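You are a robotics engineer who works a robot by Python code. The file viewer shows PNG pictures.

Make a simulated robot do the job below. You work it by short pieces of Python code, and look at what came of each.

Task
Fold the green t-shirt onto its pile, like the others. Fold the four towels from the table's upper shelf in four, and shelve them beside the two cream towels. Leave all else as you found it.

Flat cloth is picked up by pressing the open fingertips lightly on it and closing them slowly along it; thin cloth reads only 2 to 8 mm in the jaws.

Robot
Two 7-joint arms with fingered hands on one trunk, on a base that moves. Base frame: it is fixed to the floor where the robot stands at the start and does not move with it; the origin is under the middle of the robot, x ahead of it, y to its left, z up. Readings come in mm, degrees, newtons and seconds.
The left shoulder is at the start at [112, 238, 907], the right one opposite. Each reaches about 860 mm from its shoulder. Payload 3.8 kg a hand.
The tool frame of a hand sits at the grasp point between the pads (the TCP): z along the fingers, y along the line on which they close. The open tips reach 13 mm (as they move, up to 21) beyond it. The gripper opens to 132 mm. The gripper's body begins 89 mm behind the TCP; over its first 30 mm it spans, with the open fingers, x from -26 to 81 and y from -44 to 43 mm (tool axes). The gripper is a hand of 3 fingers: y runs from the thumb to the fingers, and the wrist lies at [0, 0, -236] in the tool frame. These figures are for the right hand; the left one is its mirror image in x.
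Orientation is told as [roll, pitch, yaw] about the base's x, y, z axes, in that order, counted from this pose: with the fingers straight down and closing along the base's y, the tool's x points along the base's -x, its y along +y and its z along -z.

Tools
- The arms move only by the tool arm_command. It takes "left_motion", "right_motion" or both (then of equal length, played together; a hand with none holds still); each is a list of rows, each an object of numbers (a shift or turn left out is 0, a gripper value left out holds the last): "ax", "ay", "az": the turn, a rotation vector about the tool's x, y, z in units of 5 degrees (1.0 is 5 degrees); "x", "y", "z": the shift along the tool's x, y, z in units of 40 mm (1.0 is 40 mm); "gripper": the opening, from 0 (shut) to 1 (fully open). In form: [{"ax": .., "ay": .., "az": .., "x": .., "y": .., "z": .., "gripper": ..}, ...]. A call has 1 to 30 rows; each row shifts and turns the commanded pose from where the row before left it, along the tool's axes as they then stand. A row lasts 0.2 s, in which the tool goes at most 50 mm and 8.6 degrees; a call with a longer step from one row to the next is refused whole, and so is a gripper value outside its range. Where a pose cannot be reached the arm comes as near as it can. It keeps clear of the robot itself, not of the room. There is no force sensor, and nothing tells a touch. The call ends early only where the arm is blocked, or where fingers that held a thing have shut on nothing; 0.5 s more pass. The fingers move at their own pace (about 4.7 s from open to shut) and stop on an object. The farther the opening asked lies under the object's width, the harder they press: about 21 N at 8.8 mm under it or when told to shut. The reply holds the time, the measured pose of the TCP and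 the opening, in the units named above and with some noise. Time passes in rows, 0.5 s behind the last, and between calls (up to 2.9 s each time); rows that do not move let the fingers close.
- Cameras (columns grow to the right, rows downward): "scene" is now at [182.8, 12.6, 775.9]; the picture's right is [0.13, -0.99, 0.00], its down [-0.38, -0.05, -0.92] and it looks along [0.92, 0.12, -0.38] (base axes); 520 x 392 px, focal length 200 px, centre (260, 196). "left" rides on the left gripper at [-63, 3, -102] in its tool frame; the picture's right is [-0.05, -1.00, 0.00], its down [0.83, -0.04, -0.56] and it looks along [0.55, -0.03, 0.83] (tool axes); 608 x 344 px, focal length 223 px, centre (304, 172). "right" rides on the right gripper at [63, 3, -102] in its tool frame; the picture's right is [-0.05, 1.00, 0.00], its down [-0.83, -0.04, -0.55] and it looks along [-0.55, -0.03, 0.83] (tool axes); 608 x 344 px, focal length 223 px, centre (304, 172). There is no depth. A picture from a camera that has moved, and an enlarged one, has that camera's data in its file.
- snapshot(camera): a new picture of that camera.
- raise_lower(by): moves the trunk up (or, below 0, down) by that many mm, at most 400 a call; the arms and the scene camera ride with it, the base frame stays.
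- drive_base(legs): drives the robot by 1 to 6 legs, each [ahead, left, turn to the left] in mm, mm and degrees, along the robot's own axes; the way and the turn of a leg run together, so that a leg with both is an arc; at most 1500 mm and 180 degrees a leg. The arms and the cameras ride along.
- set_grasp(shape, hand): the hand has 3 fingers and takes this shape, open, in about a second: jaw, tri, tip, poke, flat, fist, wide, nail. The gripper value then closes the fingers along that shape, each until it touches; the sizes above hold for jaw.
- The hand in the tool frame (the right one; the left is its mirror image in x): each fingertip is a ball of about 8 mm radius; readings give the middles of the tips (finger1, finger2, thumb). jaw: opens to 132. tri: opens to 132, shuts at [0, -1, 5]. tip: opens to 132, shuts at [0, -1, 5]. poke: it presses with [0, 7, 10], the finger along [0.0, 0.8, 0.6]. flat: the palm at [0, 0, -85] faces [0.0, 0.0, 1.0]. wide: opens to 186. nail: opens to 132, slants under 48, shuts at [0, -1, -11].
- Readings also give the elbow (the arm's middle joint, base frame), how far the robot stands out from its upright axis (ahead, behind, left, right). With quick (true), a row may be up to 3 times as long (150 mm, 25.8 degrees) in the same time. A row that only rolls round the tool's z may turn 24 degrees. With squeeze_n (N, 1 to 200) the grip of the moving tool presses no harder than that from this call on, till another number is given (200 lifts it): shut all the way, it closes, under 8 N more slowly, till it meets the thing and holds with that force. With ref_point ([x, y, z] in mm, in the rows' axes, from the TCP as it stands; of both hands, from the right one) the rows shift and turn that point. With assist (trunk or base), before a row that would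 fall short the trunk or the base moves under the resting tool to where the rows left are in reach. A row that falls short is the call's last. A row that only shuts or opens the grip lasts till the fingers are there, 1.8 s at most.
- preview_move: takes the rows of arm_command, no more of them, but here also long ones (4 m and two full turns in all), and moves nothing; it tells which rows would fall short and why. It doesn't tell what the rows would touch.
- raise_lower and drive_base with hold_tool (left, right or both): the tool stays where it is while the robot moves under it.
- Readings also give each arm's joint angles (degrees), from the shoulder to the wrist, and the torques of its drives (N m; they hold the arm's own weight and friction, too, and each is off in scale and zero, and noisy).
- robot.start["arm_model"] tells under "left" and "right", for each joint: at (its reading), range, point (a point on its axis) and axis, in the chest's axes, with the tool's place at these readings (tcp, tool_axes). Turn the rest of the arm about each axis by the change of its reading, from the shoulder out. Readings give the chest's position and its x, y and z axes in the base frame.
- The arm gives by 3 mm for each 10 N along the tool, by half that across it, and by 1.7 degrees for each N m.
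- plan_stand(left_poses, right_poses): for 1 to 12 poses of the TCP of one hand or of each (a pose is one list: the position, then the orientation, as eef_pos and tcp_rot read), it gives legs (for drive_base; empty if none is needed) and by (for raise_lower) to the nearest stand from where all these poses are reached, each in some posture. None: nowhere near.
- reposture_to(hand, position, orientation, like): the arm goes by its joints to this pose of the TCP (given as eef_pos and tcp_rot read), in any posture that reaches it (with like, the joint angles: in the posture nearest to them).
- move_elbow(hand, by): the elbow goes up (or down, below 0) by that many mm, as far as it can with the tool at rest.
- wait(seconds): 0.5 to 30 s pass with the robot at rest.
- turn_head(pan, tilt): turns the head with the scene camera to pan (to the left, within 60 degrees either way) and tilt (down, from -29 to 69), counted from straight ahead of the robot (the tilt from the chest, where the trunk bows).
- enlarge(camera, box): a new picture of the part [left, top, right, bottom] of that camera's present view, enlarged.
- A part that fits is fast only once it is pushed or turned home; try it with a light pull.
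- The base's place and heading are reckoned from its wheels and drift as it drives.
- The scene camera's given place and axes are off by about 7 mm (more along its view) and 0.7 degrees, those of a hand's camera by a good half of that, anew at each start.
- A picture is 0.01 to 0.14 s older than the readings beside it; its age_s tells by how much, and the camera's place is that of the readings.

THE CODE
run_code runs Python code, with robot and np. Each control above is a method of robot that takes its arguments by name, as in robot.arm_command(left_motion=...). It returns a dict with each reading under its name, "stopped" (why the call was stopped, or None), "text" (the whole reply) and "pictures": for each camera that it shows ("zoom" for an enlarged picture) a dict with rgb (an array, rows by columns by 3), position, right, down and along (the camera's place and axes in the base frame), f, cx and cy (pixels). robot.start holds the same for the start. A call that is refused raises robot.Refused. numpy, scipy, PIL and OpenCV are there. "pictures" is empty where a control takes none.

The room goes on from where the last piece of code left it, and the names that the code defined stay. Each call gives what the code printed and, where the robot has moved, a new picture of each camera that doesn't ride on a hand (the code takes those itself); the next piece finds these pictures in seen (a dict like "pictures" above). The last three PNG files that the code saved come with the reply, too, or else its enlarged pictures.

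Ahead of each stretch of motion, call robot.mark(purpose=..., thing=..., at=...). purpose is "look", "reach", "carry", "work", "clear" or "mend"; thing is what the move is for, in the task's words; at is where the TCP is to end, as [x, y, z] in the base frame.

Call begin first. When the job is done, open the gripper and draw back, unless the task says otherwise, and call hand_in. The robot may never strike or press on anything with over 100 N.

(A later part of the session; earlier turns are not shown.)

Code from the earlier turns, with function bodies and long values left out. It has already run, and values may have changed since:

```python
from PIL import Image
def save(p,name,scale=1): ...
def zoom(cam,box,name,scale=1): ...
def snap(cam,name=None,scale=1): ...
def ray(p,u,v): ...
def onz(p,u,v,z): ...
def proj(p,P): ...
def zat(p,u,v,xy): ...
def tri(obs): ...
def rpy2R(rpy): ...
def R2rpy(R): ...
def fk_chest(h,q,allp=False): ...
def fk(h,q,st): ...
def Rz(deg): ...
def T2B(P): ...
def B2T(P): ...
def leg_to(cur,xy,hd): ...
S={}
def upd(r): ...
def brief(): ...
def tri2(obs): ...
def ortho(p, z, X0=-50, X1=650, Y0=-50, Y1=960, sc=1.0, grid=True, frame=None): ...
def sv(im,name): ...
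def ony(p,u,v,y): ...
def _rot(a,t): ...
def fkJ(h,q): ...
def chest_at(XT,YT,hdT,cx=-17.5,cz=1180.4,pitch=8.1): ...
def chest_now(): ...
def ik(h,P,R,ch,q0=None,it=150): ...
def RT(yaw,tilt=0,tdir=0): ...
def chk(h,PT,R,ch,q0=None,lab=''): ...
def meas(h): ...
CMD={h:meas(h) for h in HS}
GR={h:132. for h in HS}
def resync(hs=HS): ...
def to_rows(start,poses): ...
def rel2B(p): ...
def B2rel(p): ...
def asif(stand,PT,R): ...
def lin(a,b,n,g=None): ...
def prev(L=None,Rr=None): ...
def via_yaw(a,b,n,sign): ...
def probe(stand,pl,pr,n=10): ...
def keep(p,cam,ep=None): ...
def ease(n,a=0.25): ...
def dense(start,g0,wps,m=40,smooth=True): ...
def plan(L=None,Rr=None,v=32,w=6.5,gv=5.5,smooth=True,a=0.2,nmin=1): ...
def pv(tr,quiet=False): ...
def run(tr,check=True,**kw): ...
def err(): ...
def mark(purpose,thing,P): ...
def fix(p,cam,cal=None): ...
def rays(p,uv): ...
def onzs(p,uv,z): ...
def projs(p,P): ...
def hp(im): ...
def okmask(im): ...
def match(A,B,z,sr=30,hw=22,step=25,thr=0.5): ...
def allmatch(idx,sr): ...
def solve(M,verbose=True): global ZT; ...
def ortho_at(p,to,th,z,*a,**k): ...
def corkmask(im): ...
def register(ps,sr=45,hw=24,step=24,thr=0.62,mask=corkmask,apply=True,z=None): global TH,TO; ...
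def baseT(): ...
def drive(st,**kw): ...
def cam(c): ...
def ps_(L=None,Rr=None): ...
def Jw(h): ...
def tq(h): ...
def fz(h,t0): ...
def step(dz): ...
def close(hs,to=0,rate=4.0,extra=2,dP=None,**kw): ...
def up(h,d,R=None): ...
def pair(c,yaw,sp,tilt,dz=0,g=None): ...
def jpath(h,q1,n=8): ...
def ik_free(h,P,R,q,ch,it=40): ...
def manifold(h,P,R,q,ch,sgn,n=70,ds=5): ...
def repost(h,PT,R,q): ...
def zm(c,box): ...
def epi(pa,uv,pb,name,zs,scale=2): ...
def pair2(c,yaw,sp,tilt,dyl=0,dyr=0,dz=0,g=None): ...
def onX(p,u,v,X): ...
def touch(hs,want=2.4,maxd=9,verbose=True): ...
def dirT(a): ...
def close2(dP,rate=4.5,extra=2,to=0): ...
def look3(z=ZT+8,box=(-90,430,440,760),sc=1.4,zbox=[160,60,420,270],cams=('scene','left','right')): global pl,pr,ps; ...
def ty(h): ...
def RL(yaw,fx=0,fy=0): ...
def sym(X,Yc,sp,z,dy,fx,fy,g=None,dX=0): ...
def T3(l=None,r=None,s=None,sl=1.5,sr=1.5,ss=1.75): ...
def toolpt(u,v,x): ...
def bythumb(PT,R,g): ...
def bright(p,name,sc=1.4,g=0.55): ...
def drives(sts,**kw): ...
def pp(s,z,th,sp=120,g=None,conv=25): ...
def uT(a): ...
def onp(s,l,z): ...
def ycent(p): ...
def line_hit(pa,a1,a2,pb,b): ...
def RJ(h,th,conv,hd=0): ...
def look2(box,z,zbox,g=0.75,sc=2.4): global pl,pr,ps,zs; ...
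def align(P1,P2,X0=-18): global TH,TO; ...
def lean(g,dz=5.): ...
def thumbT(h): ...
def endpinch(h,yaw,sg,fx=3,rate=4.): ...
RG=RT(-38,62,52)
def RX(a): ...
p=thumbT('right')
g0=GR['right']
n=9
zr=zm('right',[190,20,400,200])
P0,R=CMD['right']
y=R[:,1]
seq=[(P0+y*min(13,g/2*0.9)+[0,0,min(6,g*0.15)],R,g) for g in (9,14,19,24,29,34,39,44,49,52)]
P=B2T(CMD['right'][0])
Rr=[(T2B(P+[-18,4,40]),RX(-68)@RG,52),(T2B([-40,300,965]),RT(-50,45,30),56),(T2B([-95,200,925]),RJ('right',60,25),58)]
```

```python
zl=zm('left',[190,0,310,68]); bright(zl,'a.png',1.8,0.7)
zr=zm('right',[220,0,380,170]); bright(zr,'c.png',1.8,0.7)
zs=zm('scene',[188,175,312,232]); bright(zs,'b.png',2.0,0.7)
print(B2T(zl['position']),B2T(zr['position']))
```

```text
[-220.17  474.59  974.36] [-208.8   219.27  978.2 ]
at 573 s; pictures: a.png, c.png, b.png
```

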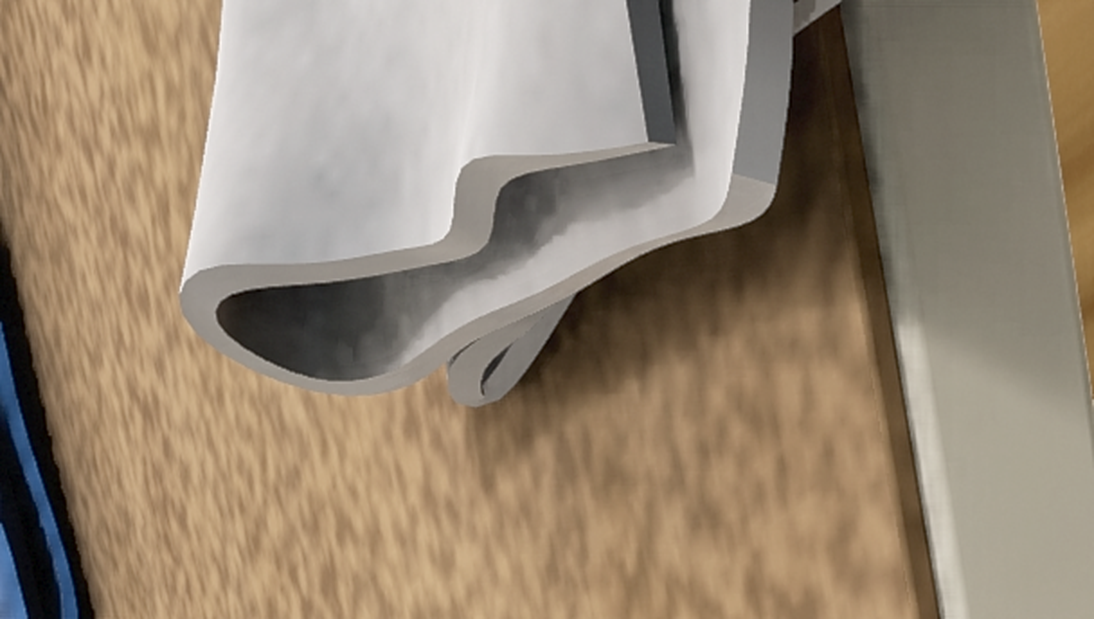

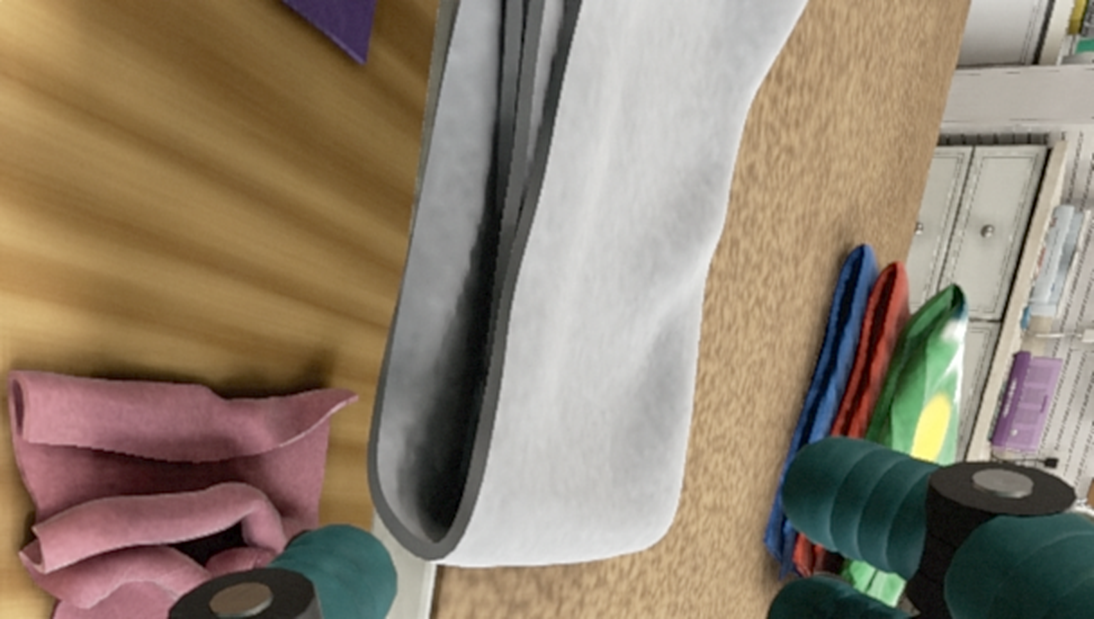

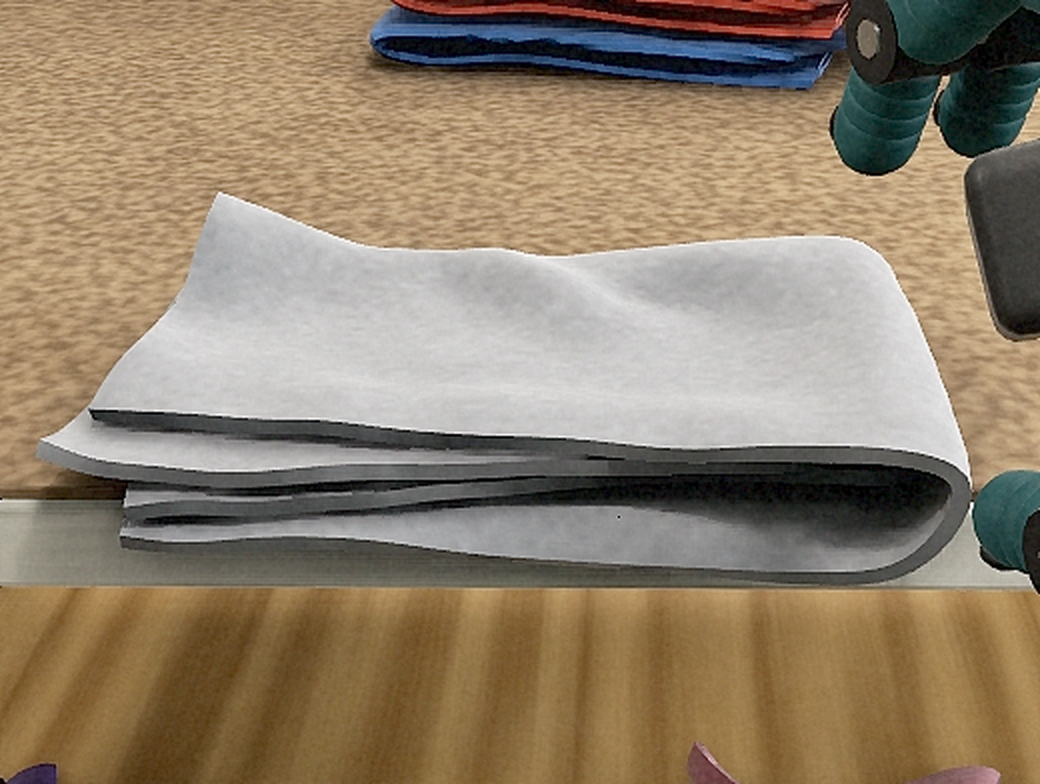

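```python
print('L4',tri2([(zl,647/1.8,143/1.8),(zs,90/2,408/2)]))
print('L3',tri2([(zl,733/1.8,175/1.8),(zs,42/2,440/2)]))
print('far corner',tri2([(zl,185/1.8,280/1.8),(zs,219/2,193/2)]))
print('L1 right spine low',tri2([(zr,385/1.8,510/1.8),(zs,925/2,565/2)]))
print('spine tip',tri2([(zr,432/1.8,560/1.8),(zs,970/2,495/2)]))
for uv in ((125,545),(320,545),(520,562),(700,576),(850,582)): print(uv,[np.round(onX(zs,uv[0]/2,uv[1]/2,X)) for X in (-30,-38,-46)])
for uv in ((320,425),(520,437),(700,450),(850,450)): print('top',uv,[np.round(onX(zs,uv[0]/2,uv[1]/2,X)) for X in (-20,-28,-36)])
print([np.round(onX(zs,u/2,499/2,X)) for u in (50,1000) for X in (-14,-18)])
```

```text
L4 (array([-15.71, 392.45, 863.66]), [array([13.3, -1.6]), array([ 0.1, -4.9])])
L3 (array([-29.18, 399.95, 862.28]), [array([14.4, -1.6]), array([ 0.3, -5.3])])
far corner (array([ 68.99, 377.74, 887.01]), [array([ 7.5, -1.6]), array([-0.4, -3. ])])
L1 right spine low (array([-58.3 , 198.78, 846.6 ]), [array([-3.1,  3.6]), array([-4. , -2.4])])
spine tip (array([-64.9 , 191.6 , 867.96]), [array([-2.1,  2.8]), array([-3. , -1.6])])
(125, 545) [array([-30., 384., 831.]), array([-38., 381., 836.]), array([-46., 379., 841.])]
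(320, 545) [array([-30., 337., 832.]), array([-38., 335., 837.]), array([-46., 334., 842.])]
(520, 562) [array([-30., 289., 827.]), array([-38., 288., 832.]), array([-46., 288., 837.])]
(700, 576) [array([-30., 245., 824.]), array([-38., 245., 829.]), array([-46., 246., 834.])]
(850, 582) [array([-30., 209., 822.]), array([-38., 210., 827.]), array([-46., 211., 833.])]
top (320, 425) [array([-20., 337., 859.]), array([-28., 335., 863.]), array([-36., 333., 868.])]
top (520, 437) [array([-20., 289., 856.]), array([-28., 288., 860.]), array([-36., 288., 865.])]
top (700, 450) [array([-20., 245., 853.]), array([-28., 246., 857.]), array([-36., 246., 862.])]
top (850, 450) [array([-20., 209., 853.]), array([-28., 211., 858.]), array([-36., 212., 862.])]
[array([-14., 407., 834.]), array([-18., 405., 837.]), array([-14., 170., 836.]), array([-18., 171., 839.])]
at 573 s; pictures: none, as the robot has not moved
```

```python
RLh=RJ('left',62,25); RRh=RJ('right',62,25)
L=[bythumb([-85,385,822],RLh,62),bythumb([-30,352,812],RLh,70),bythumb([-24.5,349,832],RLh,58)]
Rr=[bythumb([-85,205,828],RRh,68),bythumb([-30,226,811],RRh,70),bythumb([-24.5,229,832],RRh,58)]
mark('reach','grey towel',Rr[-1][0])
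run(plan(L,Rr,v=24))
err()
ps=cam('scene'); zs=zm('scene',[170,150,330,260]); bright(zs,'b.png',1.8,0.7)
pl=cam('left'); pr=cam('right')
im=Image.fromarray(np.vstack([pl['rgb'],pr['rgb']]).astype('uint8')); im.resize((im.width*3//2,im.height*3//2),Image.LANCZOS).save('c.png')
```

```text
left T [-12.8 343.2 867.2] meas-cmd [-1.3  0.2 -0.2] [ 0.   0.2 -0.2] w 54.4 q [ 43.  43. -49. 109.   8. -47.  52.]
right T [-12.2 234.6 867.7] meas-cmd [-0.6 -0.4  0.3] [ 0.  -0.   0.3] w 57.5 q [ 28.   9. -21. 105.   6. -55.  10.]
at 577 s; pictures: scene, b.png, c.png
```

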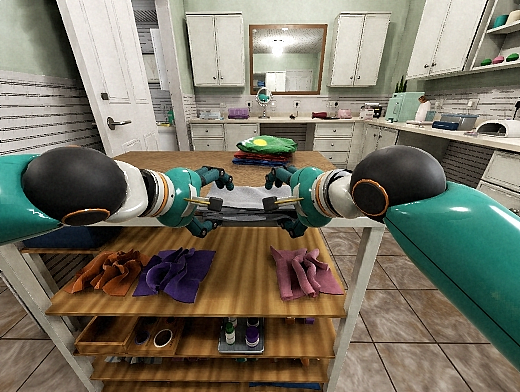

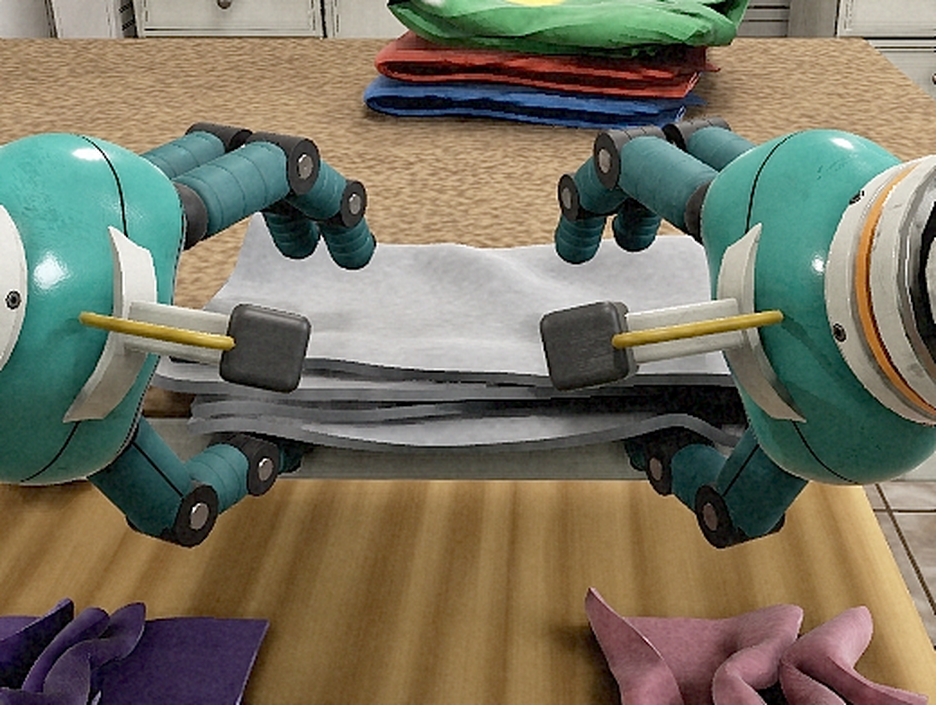

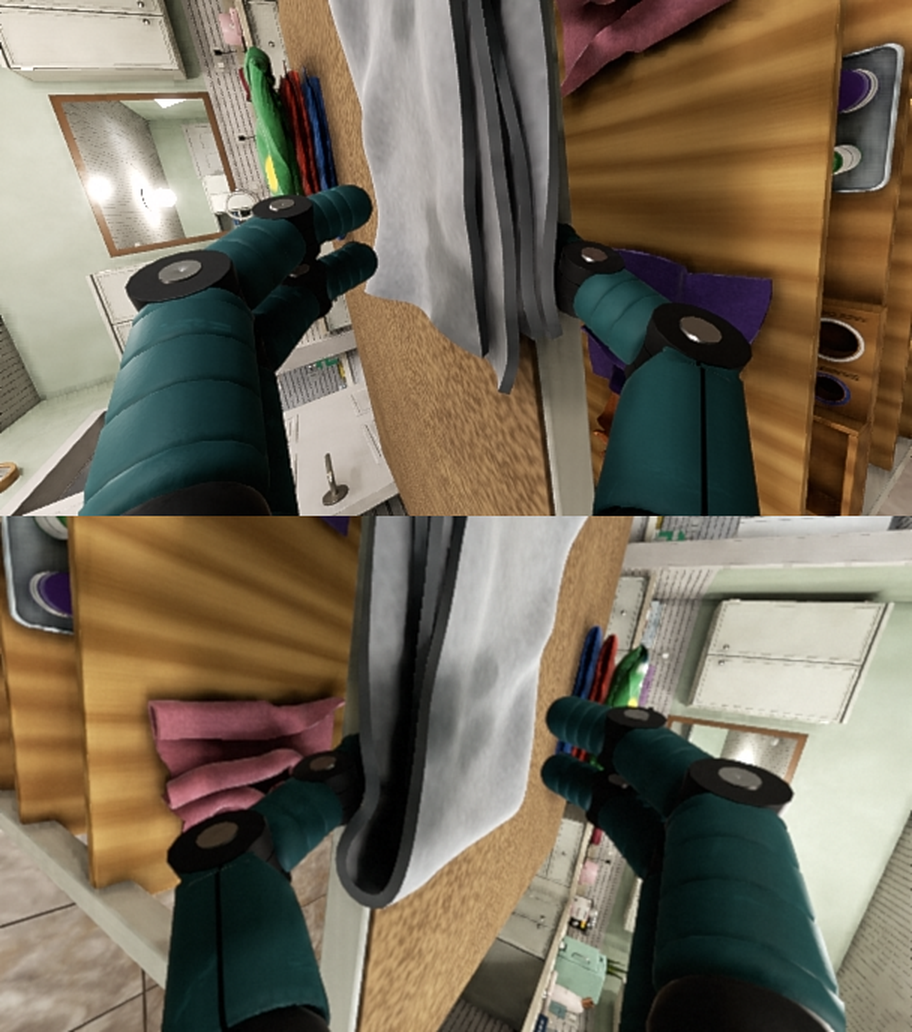

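```python
def jawclose(dth,ge_min=16,rate=4.5,extra=2):
    """close with the thumb (nearly) stationary; dth: {hand: thumb shift in T}"""
    n=int(np.ceil(max(GR[h] for h in dth)/rate)); tr={}
    for h,d in dth.items():
        p=thumbT(h); g0=GR[h]; R=CMD[h][1]; seq=[]
        for i in range(n+extra):
            f=min(1,(i+1)/n); g=g0*(1-f); f2=min(1,(i+1)/(0.6*n))
            seq.append((bythumb(p+np.array(d)*f2,R,max(g,ge_min))[0],R,g))
        tr[h]=seq
    return run(tr,check=False)
jawclose({'left':[-1.5,0,7],'right':[-1,0,7]})
err(); print(S['left_fingertips'],S['right_fingertips'])
pl=cam('left'); pr=cam('right')
im=Image.fromarray(np.vstack([pl['rgb'],pr['rgb']]).astype('uint8')); im.resize((im.width*3//2,im.height*3//2),Image.LANCZOS).save('a.png')
if min(S['left_grip_width'],S['right_grip_width'])>14:
    PL=B2T(CMD['left'][0]); PR=B2T(CMD['right'][0]); print(PL,PR)
    L=[(T2B(PL+[5,0,50]),RJ('left',58,25),None),(T2B(PL+[-10,0,140]),RJ('left',52,25),None)]
    Rr=[(T2B(PR+[5,0,50]),RJ('right',58,25),None),(T2B(PR+[-10,0,140]),RJ('right',52,25),None)]
    mark('carry','grey towel',Rr[-1][0])
    run(plan(L,Rr,v=22)); err()
    zs=zm('scene',[150,80,350,230]); bright(zs,'b.png',1.8,0.7)
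    pl=cam('left'); pr=cam('right')
    im=Image.fromarray(np.vstack([pl['rgb'],pr['rgb']]).astype('uint8')); im.resize((im.width*3//2,im.height*3//2),Image.LANCZOS).save('c.png')
```

```text
left T [-23.3 346.8 856.7] meas-cmd [-1.3 -0.3  0.8] [ 0.  -0.  -0.1] w 14.6 q [ 41.  43. -48. 110.   6. -46.  52.]
right T [-22.  231.4 856. ] meas-cmd [-0.5  0.5  0.1] [0.  0.  0.2] w 12.9 q [ 26.   9. -22. 106.   6. -54.  10.]
[[-12.2, 13.2, 3.5], [11.3, 11.4, 3.9], [-0.1, -11.0, 1.7]] [[11.8, 14.1, 5.8], [-12.1, 14.1, 5.2], [-0.5, -12.6, 3.1]]
at 580 s; pictures: scene, a.png
```

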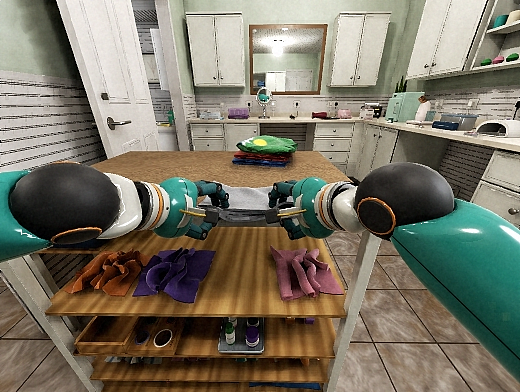

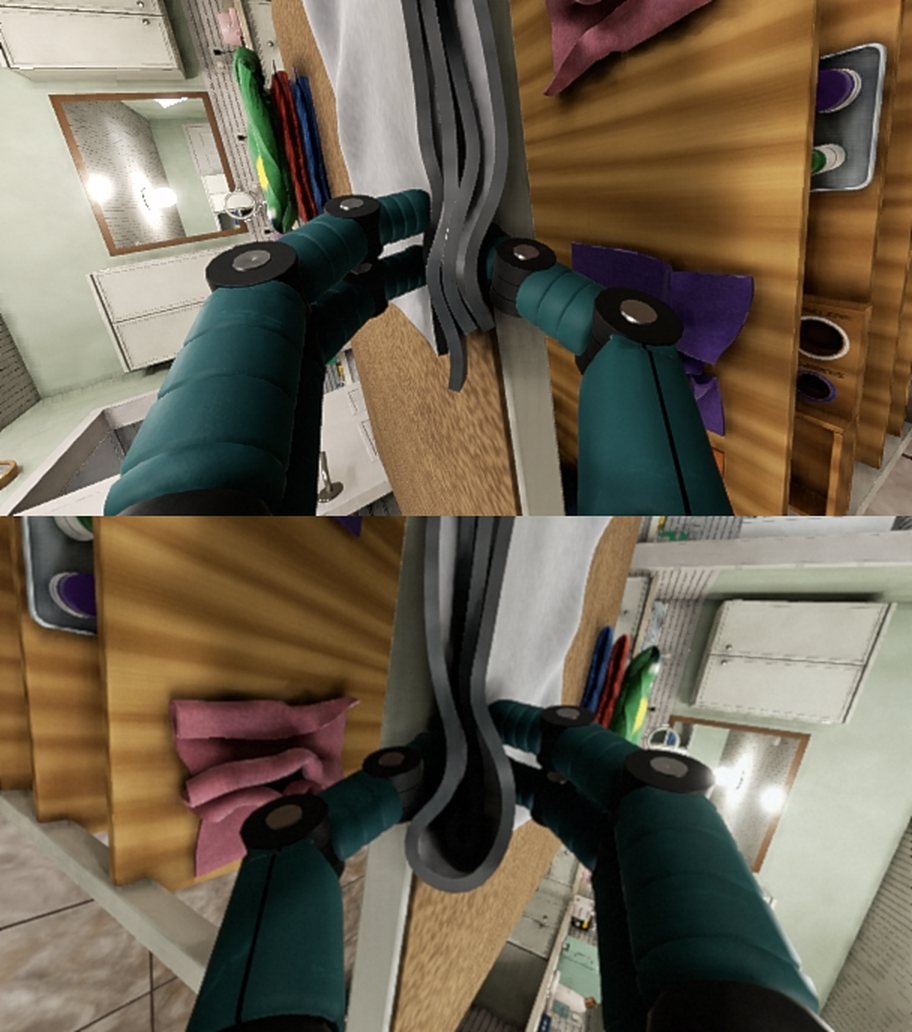

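```python
PL=B2T(CMD['left'][0]); PR=B2T(CMD['right'][0]); print(PL,PR)
L=[(T2B(PL+[3,0,50]),RJ('left',60,25),None),(T2B(PL+[-20,0,140]),RJ('left',56,25),None)]
Rr=[(T2B(PR+[3,0,50]),RJ('right',60,25),None),(T2B(PR+[-20,0,140]),RJ('right',56,25),None)]
mark('carry','grey towel',Rr[-1][0])
run(plan(L,Rr,v=22)); err()
zs=zm('scene',[150,80,350,230]); bright(zs,'b.png',1.8,0.7)
pl=cam('left'); pr=cam('right')
im=Image.fromarray(np.vstack([pl['rgb'],pr['rgb']]).astype('uint8')); im.resize((im.width*3//2,im.height*3//2),Image.LANCZOS).save('c.png')
print(S['stands out'],S['trunk travel left (down, up)'])
```

```text
[-21.97 347.12 855.89] [-21.47 230.88 855.89]
left T [-42.8 347.3 996.3] meas-cmd [-0.9  0.2  0.4] [-0.4  0.1 -0.1] w 13.6 q [ 56.  51. -43. 125.  31. -69.  51.]
right T [-41.7 230.9 996.6] meas-cmd [-0.2 -0.   0.7] [ 0.1 -0.2 -0.1] w 9.9 q [ 41.   8. -17. 121.  11. -89.  13.]
[570.0, 280.0, 510.0, 320.0] [-468.0, 13.0]
at 583 s; pictures: scene, b.png, c.png
```

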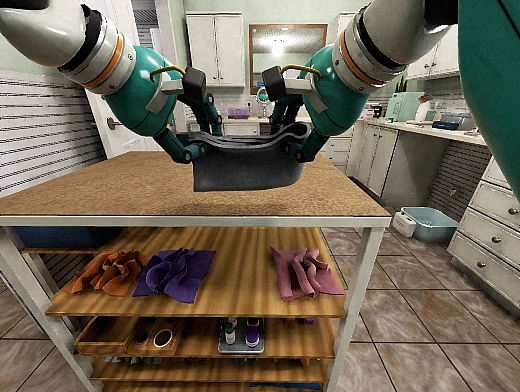

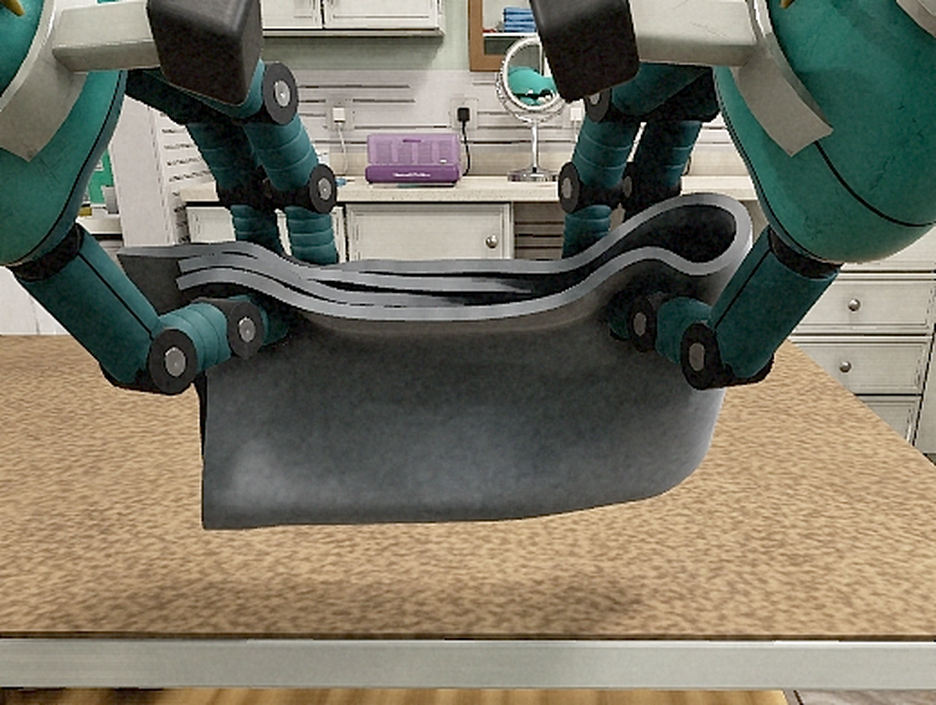

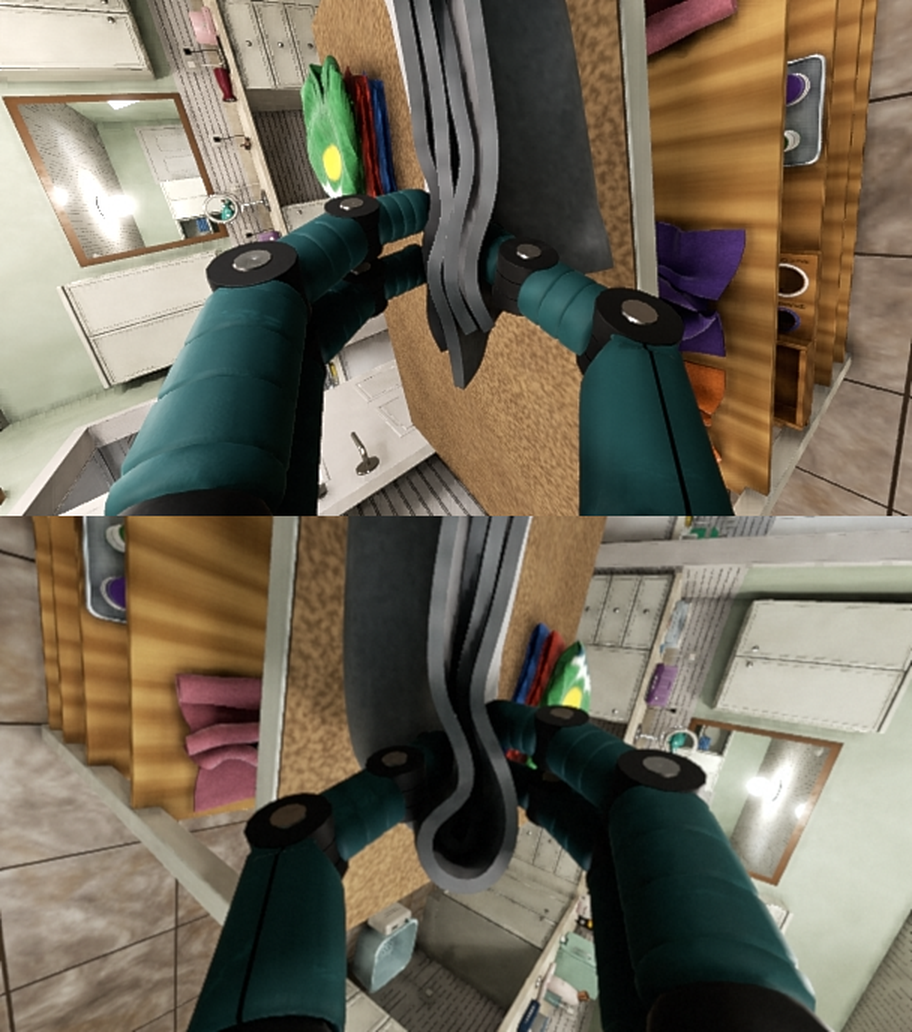

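```python
mark('carry','grey towel',T2B([-1290,565,996]))
drives([(-720,400,80),(-750,590,180)])
err()
ps=cam('scene'); save(ps,'b.png',1.8)
```

```text
base [-738.46  586.26  179.82] None
left T [-1281.5   501.1   995.9] meas-cmd [0. 0. 0.] [0. 0. 0.] w 9.9 q [ 56.  51. -43. 125.  31. -68.  51.]
right T [-1282.7   617.    995.8] meas-cmd [0. 0. 0.] [0. 0. 0.] w 8.5 q [ 41.   8. -17. 121.  11. -89.  13.]
at 591 s; pictures: scene, b.png
```

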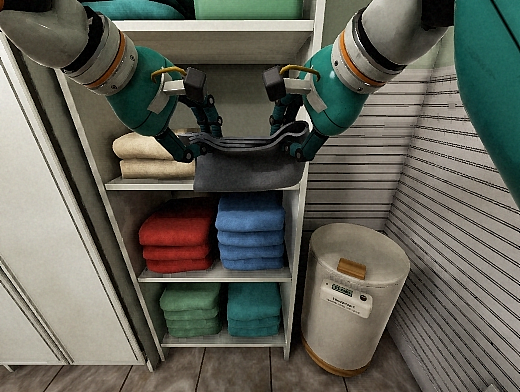

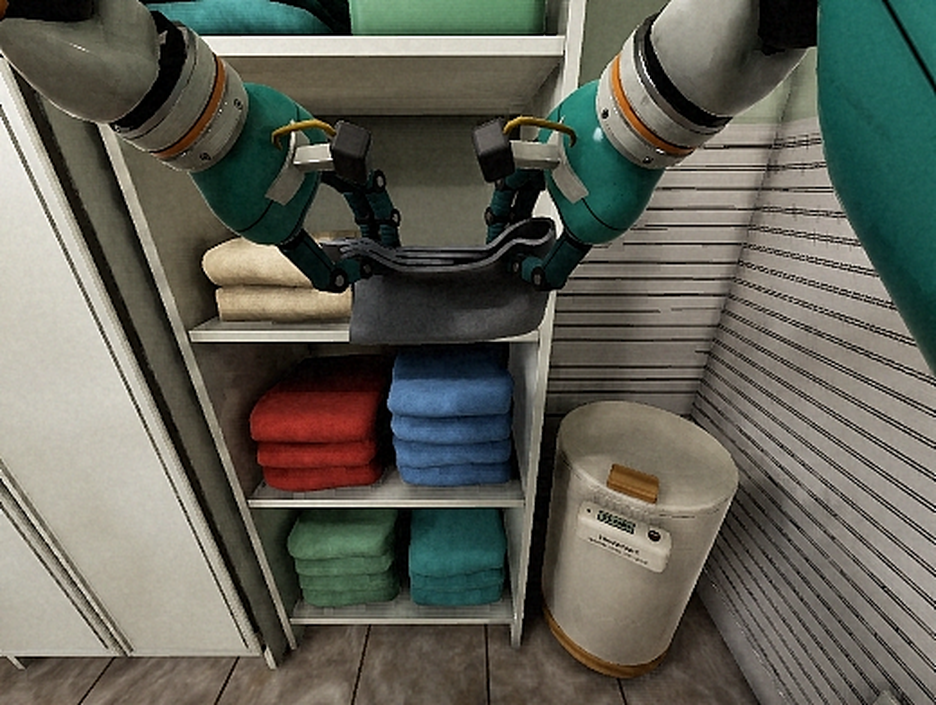

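```python
pl=cam('left'); pr=cam('right')
im=Image.fromarray(((np.vstack([pl['rgb'],pr['rgb']])/255.)**0.7*255).astype('uint8')); im.resize((im.width*2,im.height*2),Image.LANCZOS).save('c.png')
zs=zm('scene',[80,100,330,288]); bright(zs,'b.png',2.0,0.7)
print(B2T(ps['position']),B2T(pl['position']),B2T(pr['position']))
```

```text
[-948.46  582.23 1049.01] [-1183.97   522.74  1054.35] [-1173.26   596.81  1055.17]
at 592 s; pictures: c.png, b.png
```

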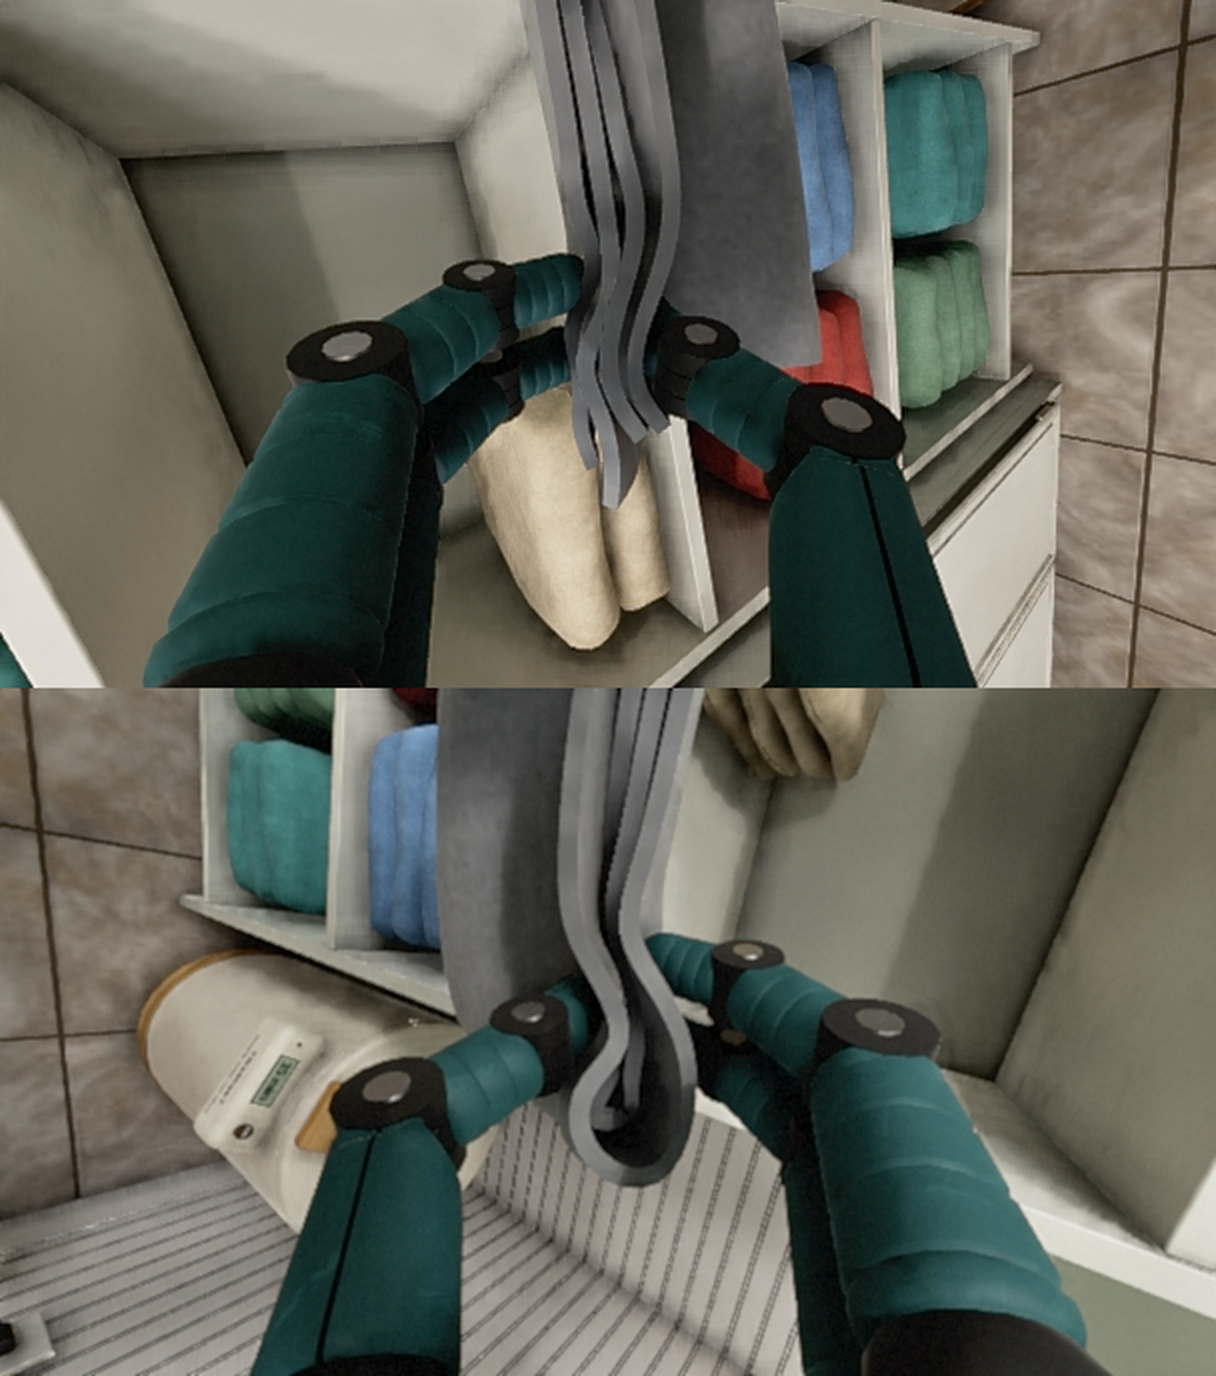

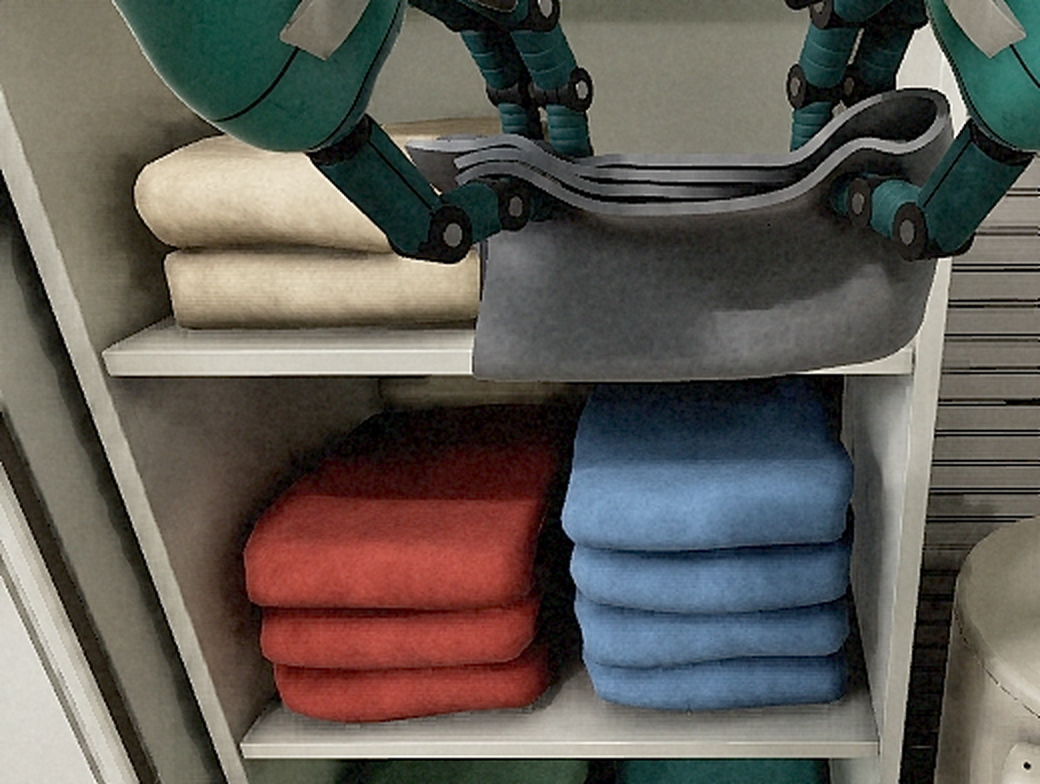

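```python
print('board left top',tri2([(zs,103/2,352/2),(pl,707/2,632/2)]))
print('board2 left top',tri2([(zs,241/2,742/2),(pl,903/2,470/2)]))
print('board2 right top',tri2([(zs,878/2,741/2),(pl,874/2,22/2),(pr,334/2,(949-688)/2)]))
print('back right low',tri2([(pl,455/2,142/2)]+[(pr,736/2,(930-688)/2)]))
print('back right up',tri2([(pl,120/2,160/2),(pr,996/2,(1081-688)/2)]))
for nm,uv in (('BL',(103,352)),('BR',(912,350))): print(nm,B2T(onz(zs,uv[0]/2,uv[1]/2,848)))
print('cream front low',B2T(onz(zs,180/2,326/2,848)),B2T(onz(zs,470/2,320/2,848)))
print('cream far right low',B2T(onz(pr,765/2,(780-688)/2,848)), 'cream right edge',B2T(onz(pr,715/2,(735-688)/2,848)))
print('upper board',[np.round(B2T(onz(ps,u/1.8,v/1.8,1179))) for u,v in ((140,57),(562,56))])
print('back low line',[np.round(B2T(onz(pr,u/2,(v-688)/2,848))) for u,v in ((770,790),(737,925))], np.round(B2T(onz(pl,455/2,142/2,848))),np.round(B2T(onz(pl,520/2,62/2,848))))
```

```text
board left top (array([-1456.05,   153.12,   847.28]), [array([-0.5, -0.4]), array([ 0.2, -0.4])])
board2 left top (array([-1444.95,   168.61,   509.76]), [array([1.7, 0.2]), array([0.1, 1. ])])
board2 right top (array([-1453.13,   681.71,   511.41]), [array([-2.4, -1.1]), array([4.4, 0.1]), array([2.8, 3.2])])
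back right low (array([-1426.99,   582.3 ,   977.85]), [array([ 2.6, -0.4]), array([2.4, 0.3])])
back right up (array([-1808.76,   674.27,  1182.9 ]), [array([ 2.5, -0.3]), array([2.1, 0.4])])
BL [-1452.88   156.3    848.  ]
BR [-1465.44   686.93   848.  ]
cream front low [-1503.54   174.92   848.  ] [-1519.97   375.87   848.  ]
cream far right low [-1797.37   369.41   848.  ] cream right edge [-1618.4    393.57   848.  ]
upper board [array([-1449.,   211.,  1179.]), array([-1444.,   680.,  1179.])]
back low line [array([-1828.,   371.,   848.]), array([-1828.,   552.,   848.])] [-1864.   689.   848.] [-1607.   693.   848.]
at 592 s; pictures: none, as the robot has not moved
```

```python
print('towel bottom-left',tri2([(zs,476/2,378/2),(pl,820/2,362/2)]))
drive((-985,562,180.5))
err()
ps=cam('scene'); save(ps,'b.png',1.8)
pl=cam('left'); pr=cam('right')
im=Image.fromarray(((np.vstack([pl['rgb'],pr['rgb']])/255.)**0.7*255).astype('uint8')); im.resize((im.width*2,im.height*2),Image.LANCZOS).save('c.png')
```

```text
towel bottom-left (array([-1285.19,   460.47,   903.48]), [array([1. , 0.1]), array([0.2, 1. ])])
base [-984.24  561.72  181.22] None head pan, tilt: [0.1, 24.9]
left T [-1525.1   469.6   995.8] meas-cmd [0. 0. 0.] [0. 0. 0.] w 9.2 q [ 56.  51. -43. 125.  31. -69.  51.]
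right T [-1528.    584.9   995.3] meas-cmd [0. 0. 0.] [0. 0. 0.] w 8.5 q [ 41.   8. -17. 120.  11. -89.  13.]
at 595 s; pictures: scene, b.png, c.png
```

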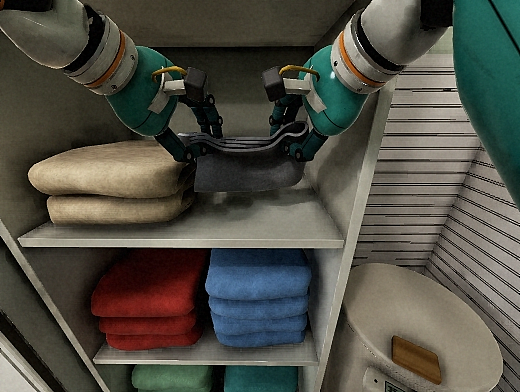

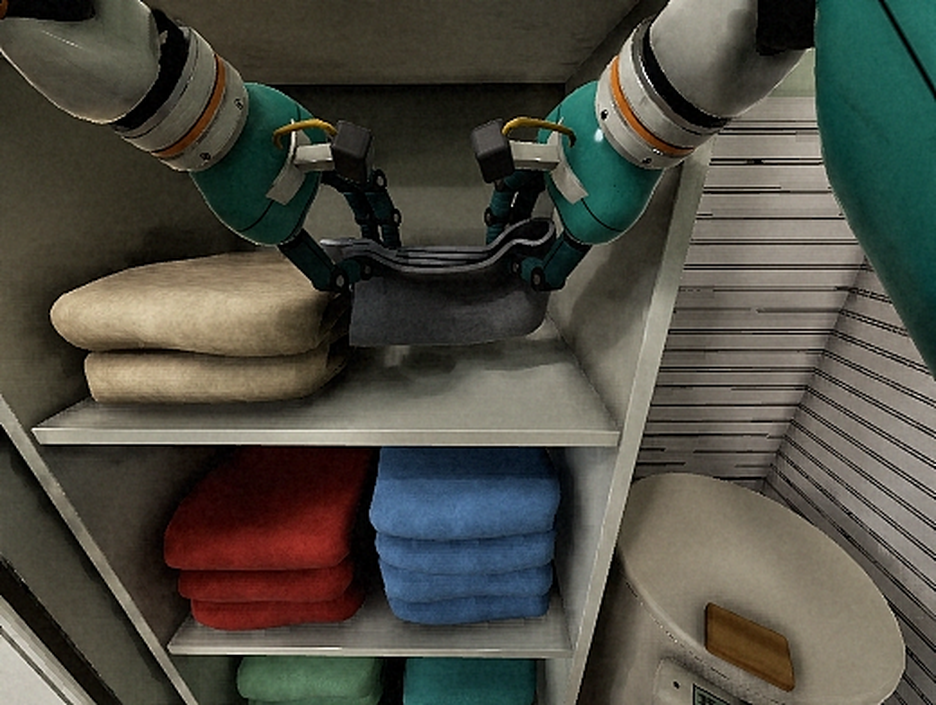

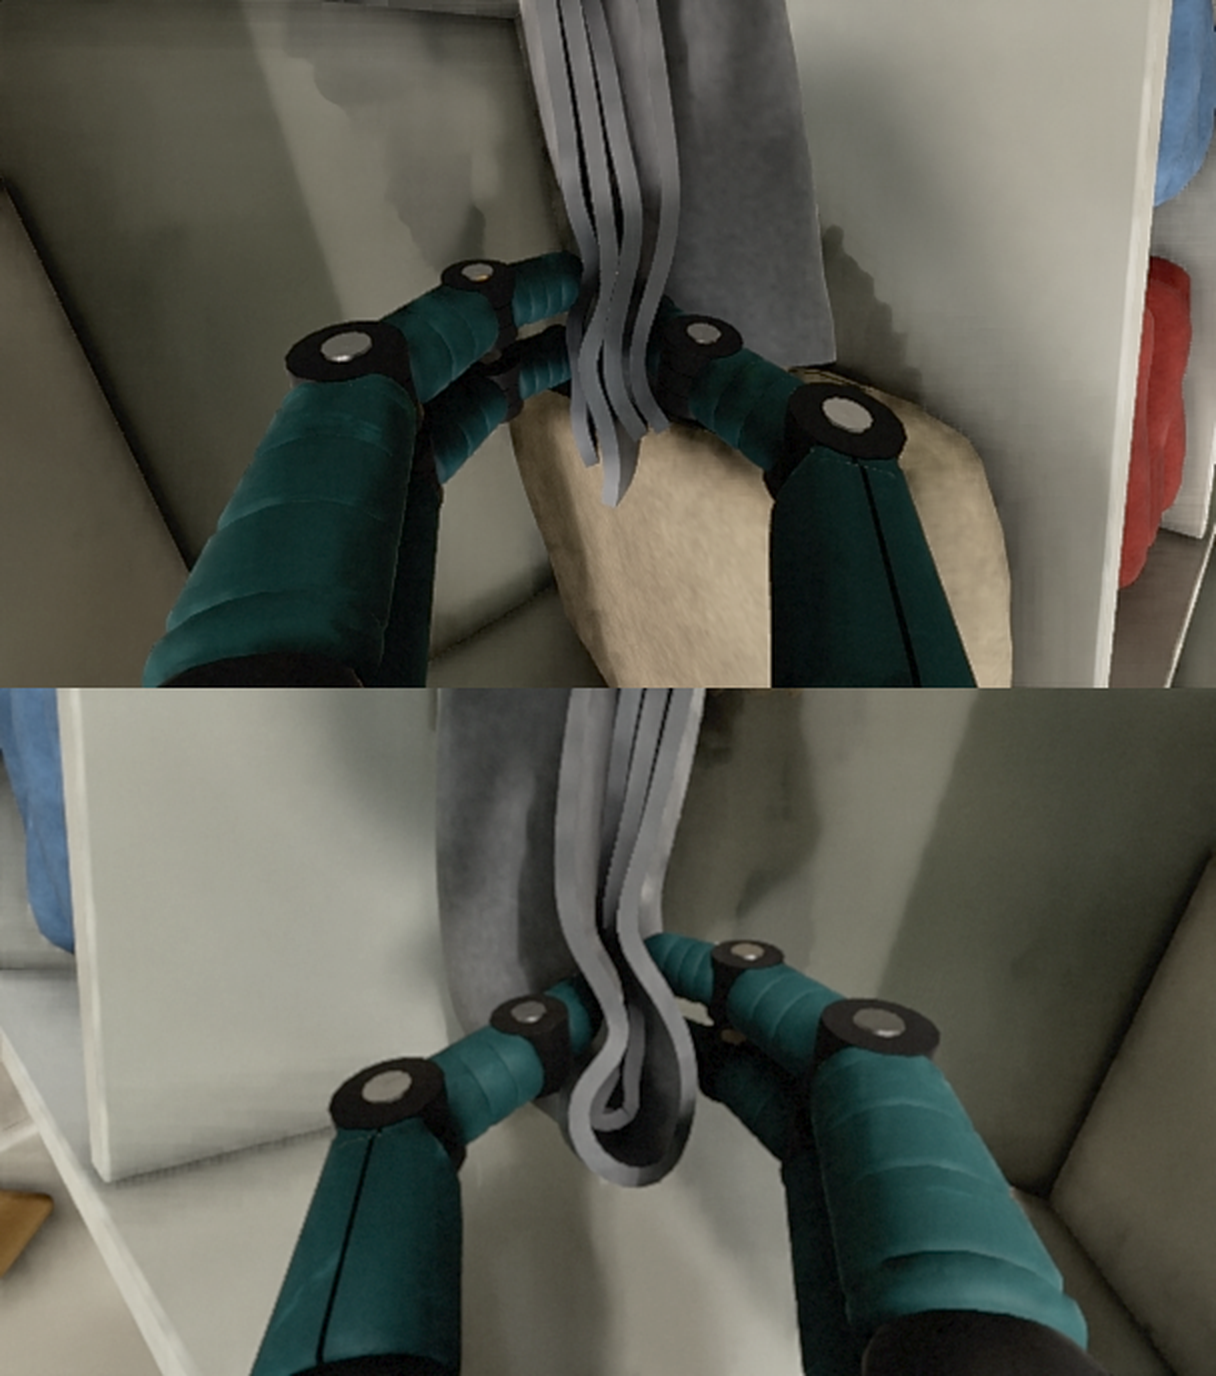

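```python
print('board right top',tri2([(ps,617/1.8,431/1.8),(pr,106/2,(1180-688)/2)]))
print('board ends',np.round(B2T(onz(ps,34/1.8,430/1.8,848))),np.round(B2T(onz(ps,617/1.8,431/1.8,848))))
print('edge by left',[np.round(B2T(onz(pl,u/2,v/2,848))) for u,v in ((1155,10),(1100,680))],'by right',[np.round(B2T(onz(pr,u/2,(v-688)/2,848))) for u,v in ((72,700),(106,1180),(350,1130))])
print('cream side',[np.round(B2T(onz(pl,u/2,v/2,z))) for u,v,z in ((810,368,860),(900,395,860),(965,435,870),(965,435,930))], np.round(B2T(onz(ps,345/1.8,362/1.8,860))))
print(onX(ps,324/1.8,340/1.8,-1530),onX(ps,200/1.8,262/1.8,-1700))
```

```text
board right top (array([-1451.28,   678.21,   856.14]), [array([-0.8,  0.3]), array([0.1, 1.9])])
board ends [-1451.   158.   848.] [-1463.   685.   848.]
edge by left [array([-1461.,   524.,   848.]), array([-1455.,   294.,   848.])] by right [array([-1450.,   532.,   848.]), array([-1453.,   681.,   848.]), array([-1536.,   686.,   848.])]
cream side [array([-1563.,   407.,   860.]), array([-1520.,   402.,   860.]), array([-1493.,   396.,   870.]), array([-1471.,   427.,   930.])] [-1572.   402.   860.]
[-1530.     400.78   905.93] [-1700.     166.28   951.11]
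at 595 s; pictures: none, as the robot has not moved
```

```python
def shelfpair(X,Yc,z,ln,cl,cr,sp=116,g=None): return (T2B([X,Yc-sp/2,z]),RJ('left',ln,cl,180),g),(T2B([X,Yc+sp/2,z]),RJ('right',ln,cr,180),g)
W=[shelfpair(-1560,531,990,58,24,15),shelfpair(-1612,533,975,60,23,11),shelfpair(-1606,533,942,60,23,11),shelfpair(-1566,533,907,56,23,14),shelfpair(-1508,533,880,48,24,20)]
mark('carry','grey towel',W[-1][1][0])
tr=plan([w[0] for w in W],[w[1] for w in W],v=20)
run(tr); err()
ps=cam('scene'); zs=zm('scene',[130,140,370,290]); bright(zs,'b.png',1.8,0.65)
pl=cam('left'); pr=cam('right')
im=Image.fromarray(((np.vstack([pl['rgb'],pr['rgb']])/255.)**0.7*255).astype('uint8')); im.resize((im.width*3//2,im.height*3//2),Image.LANCZOS).save('c.png')
```

```text
left T [-1507.5   475.6   880.1] meas-cmd [0.5 0.6 0.1] [ 0.2 -0.  -0.1] w 8.2 q [ 49.  45. -49. 118.  24. -66.  49.]
right T [-1507.6   590.6   880.6] meas-cmd [ 0.4 -0.4  0.6] [-0.1  0.2 -0.1] w 8.2 q [ 31.   7. -23. 115.   2. -83.  17.]
at 599 s; pictures: scene, b.png, c.png
```

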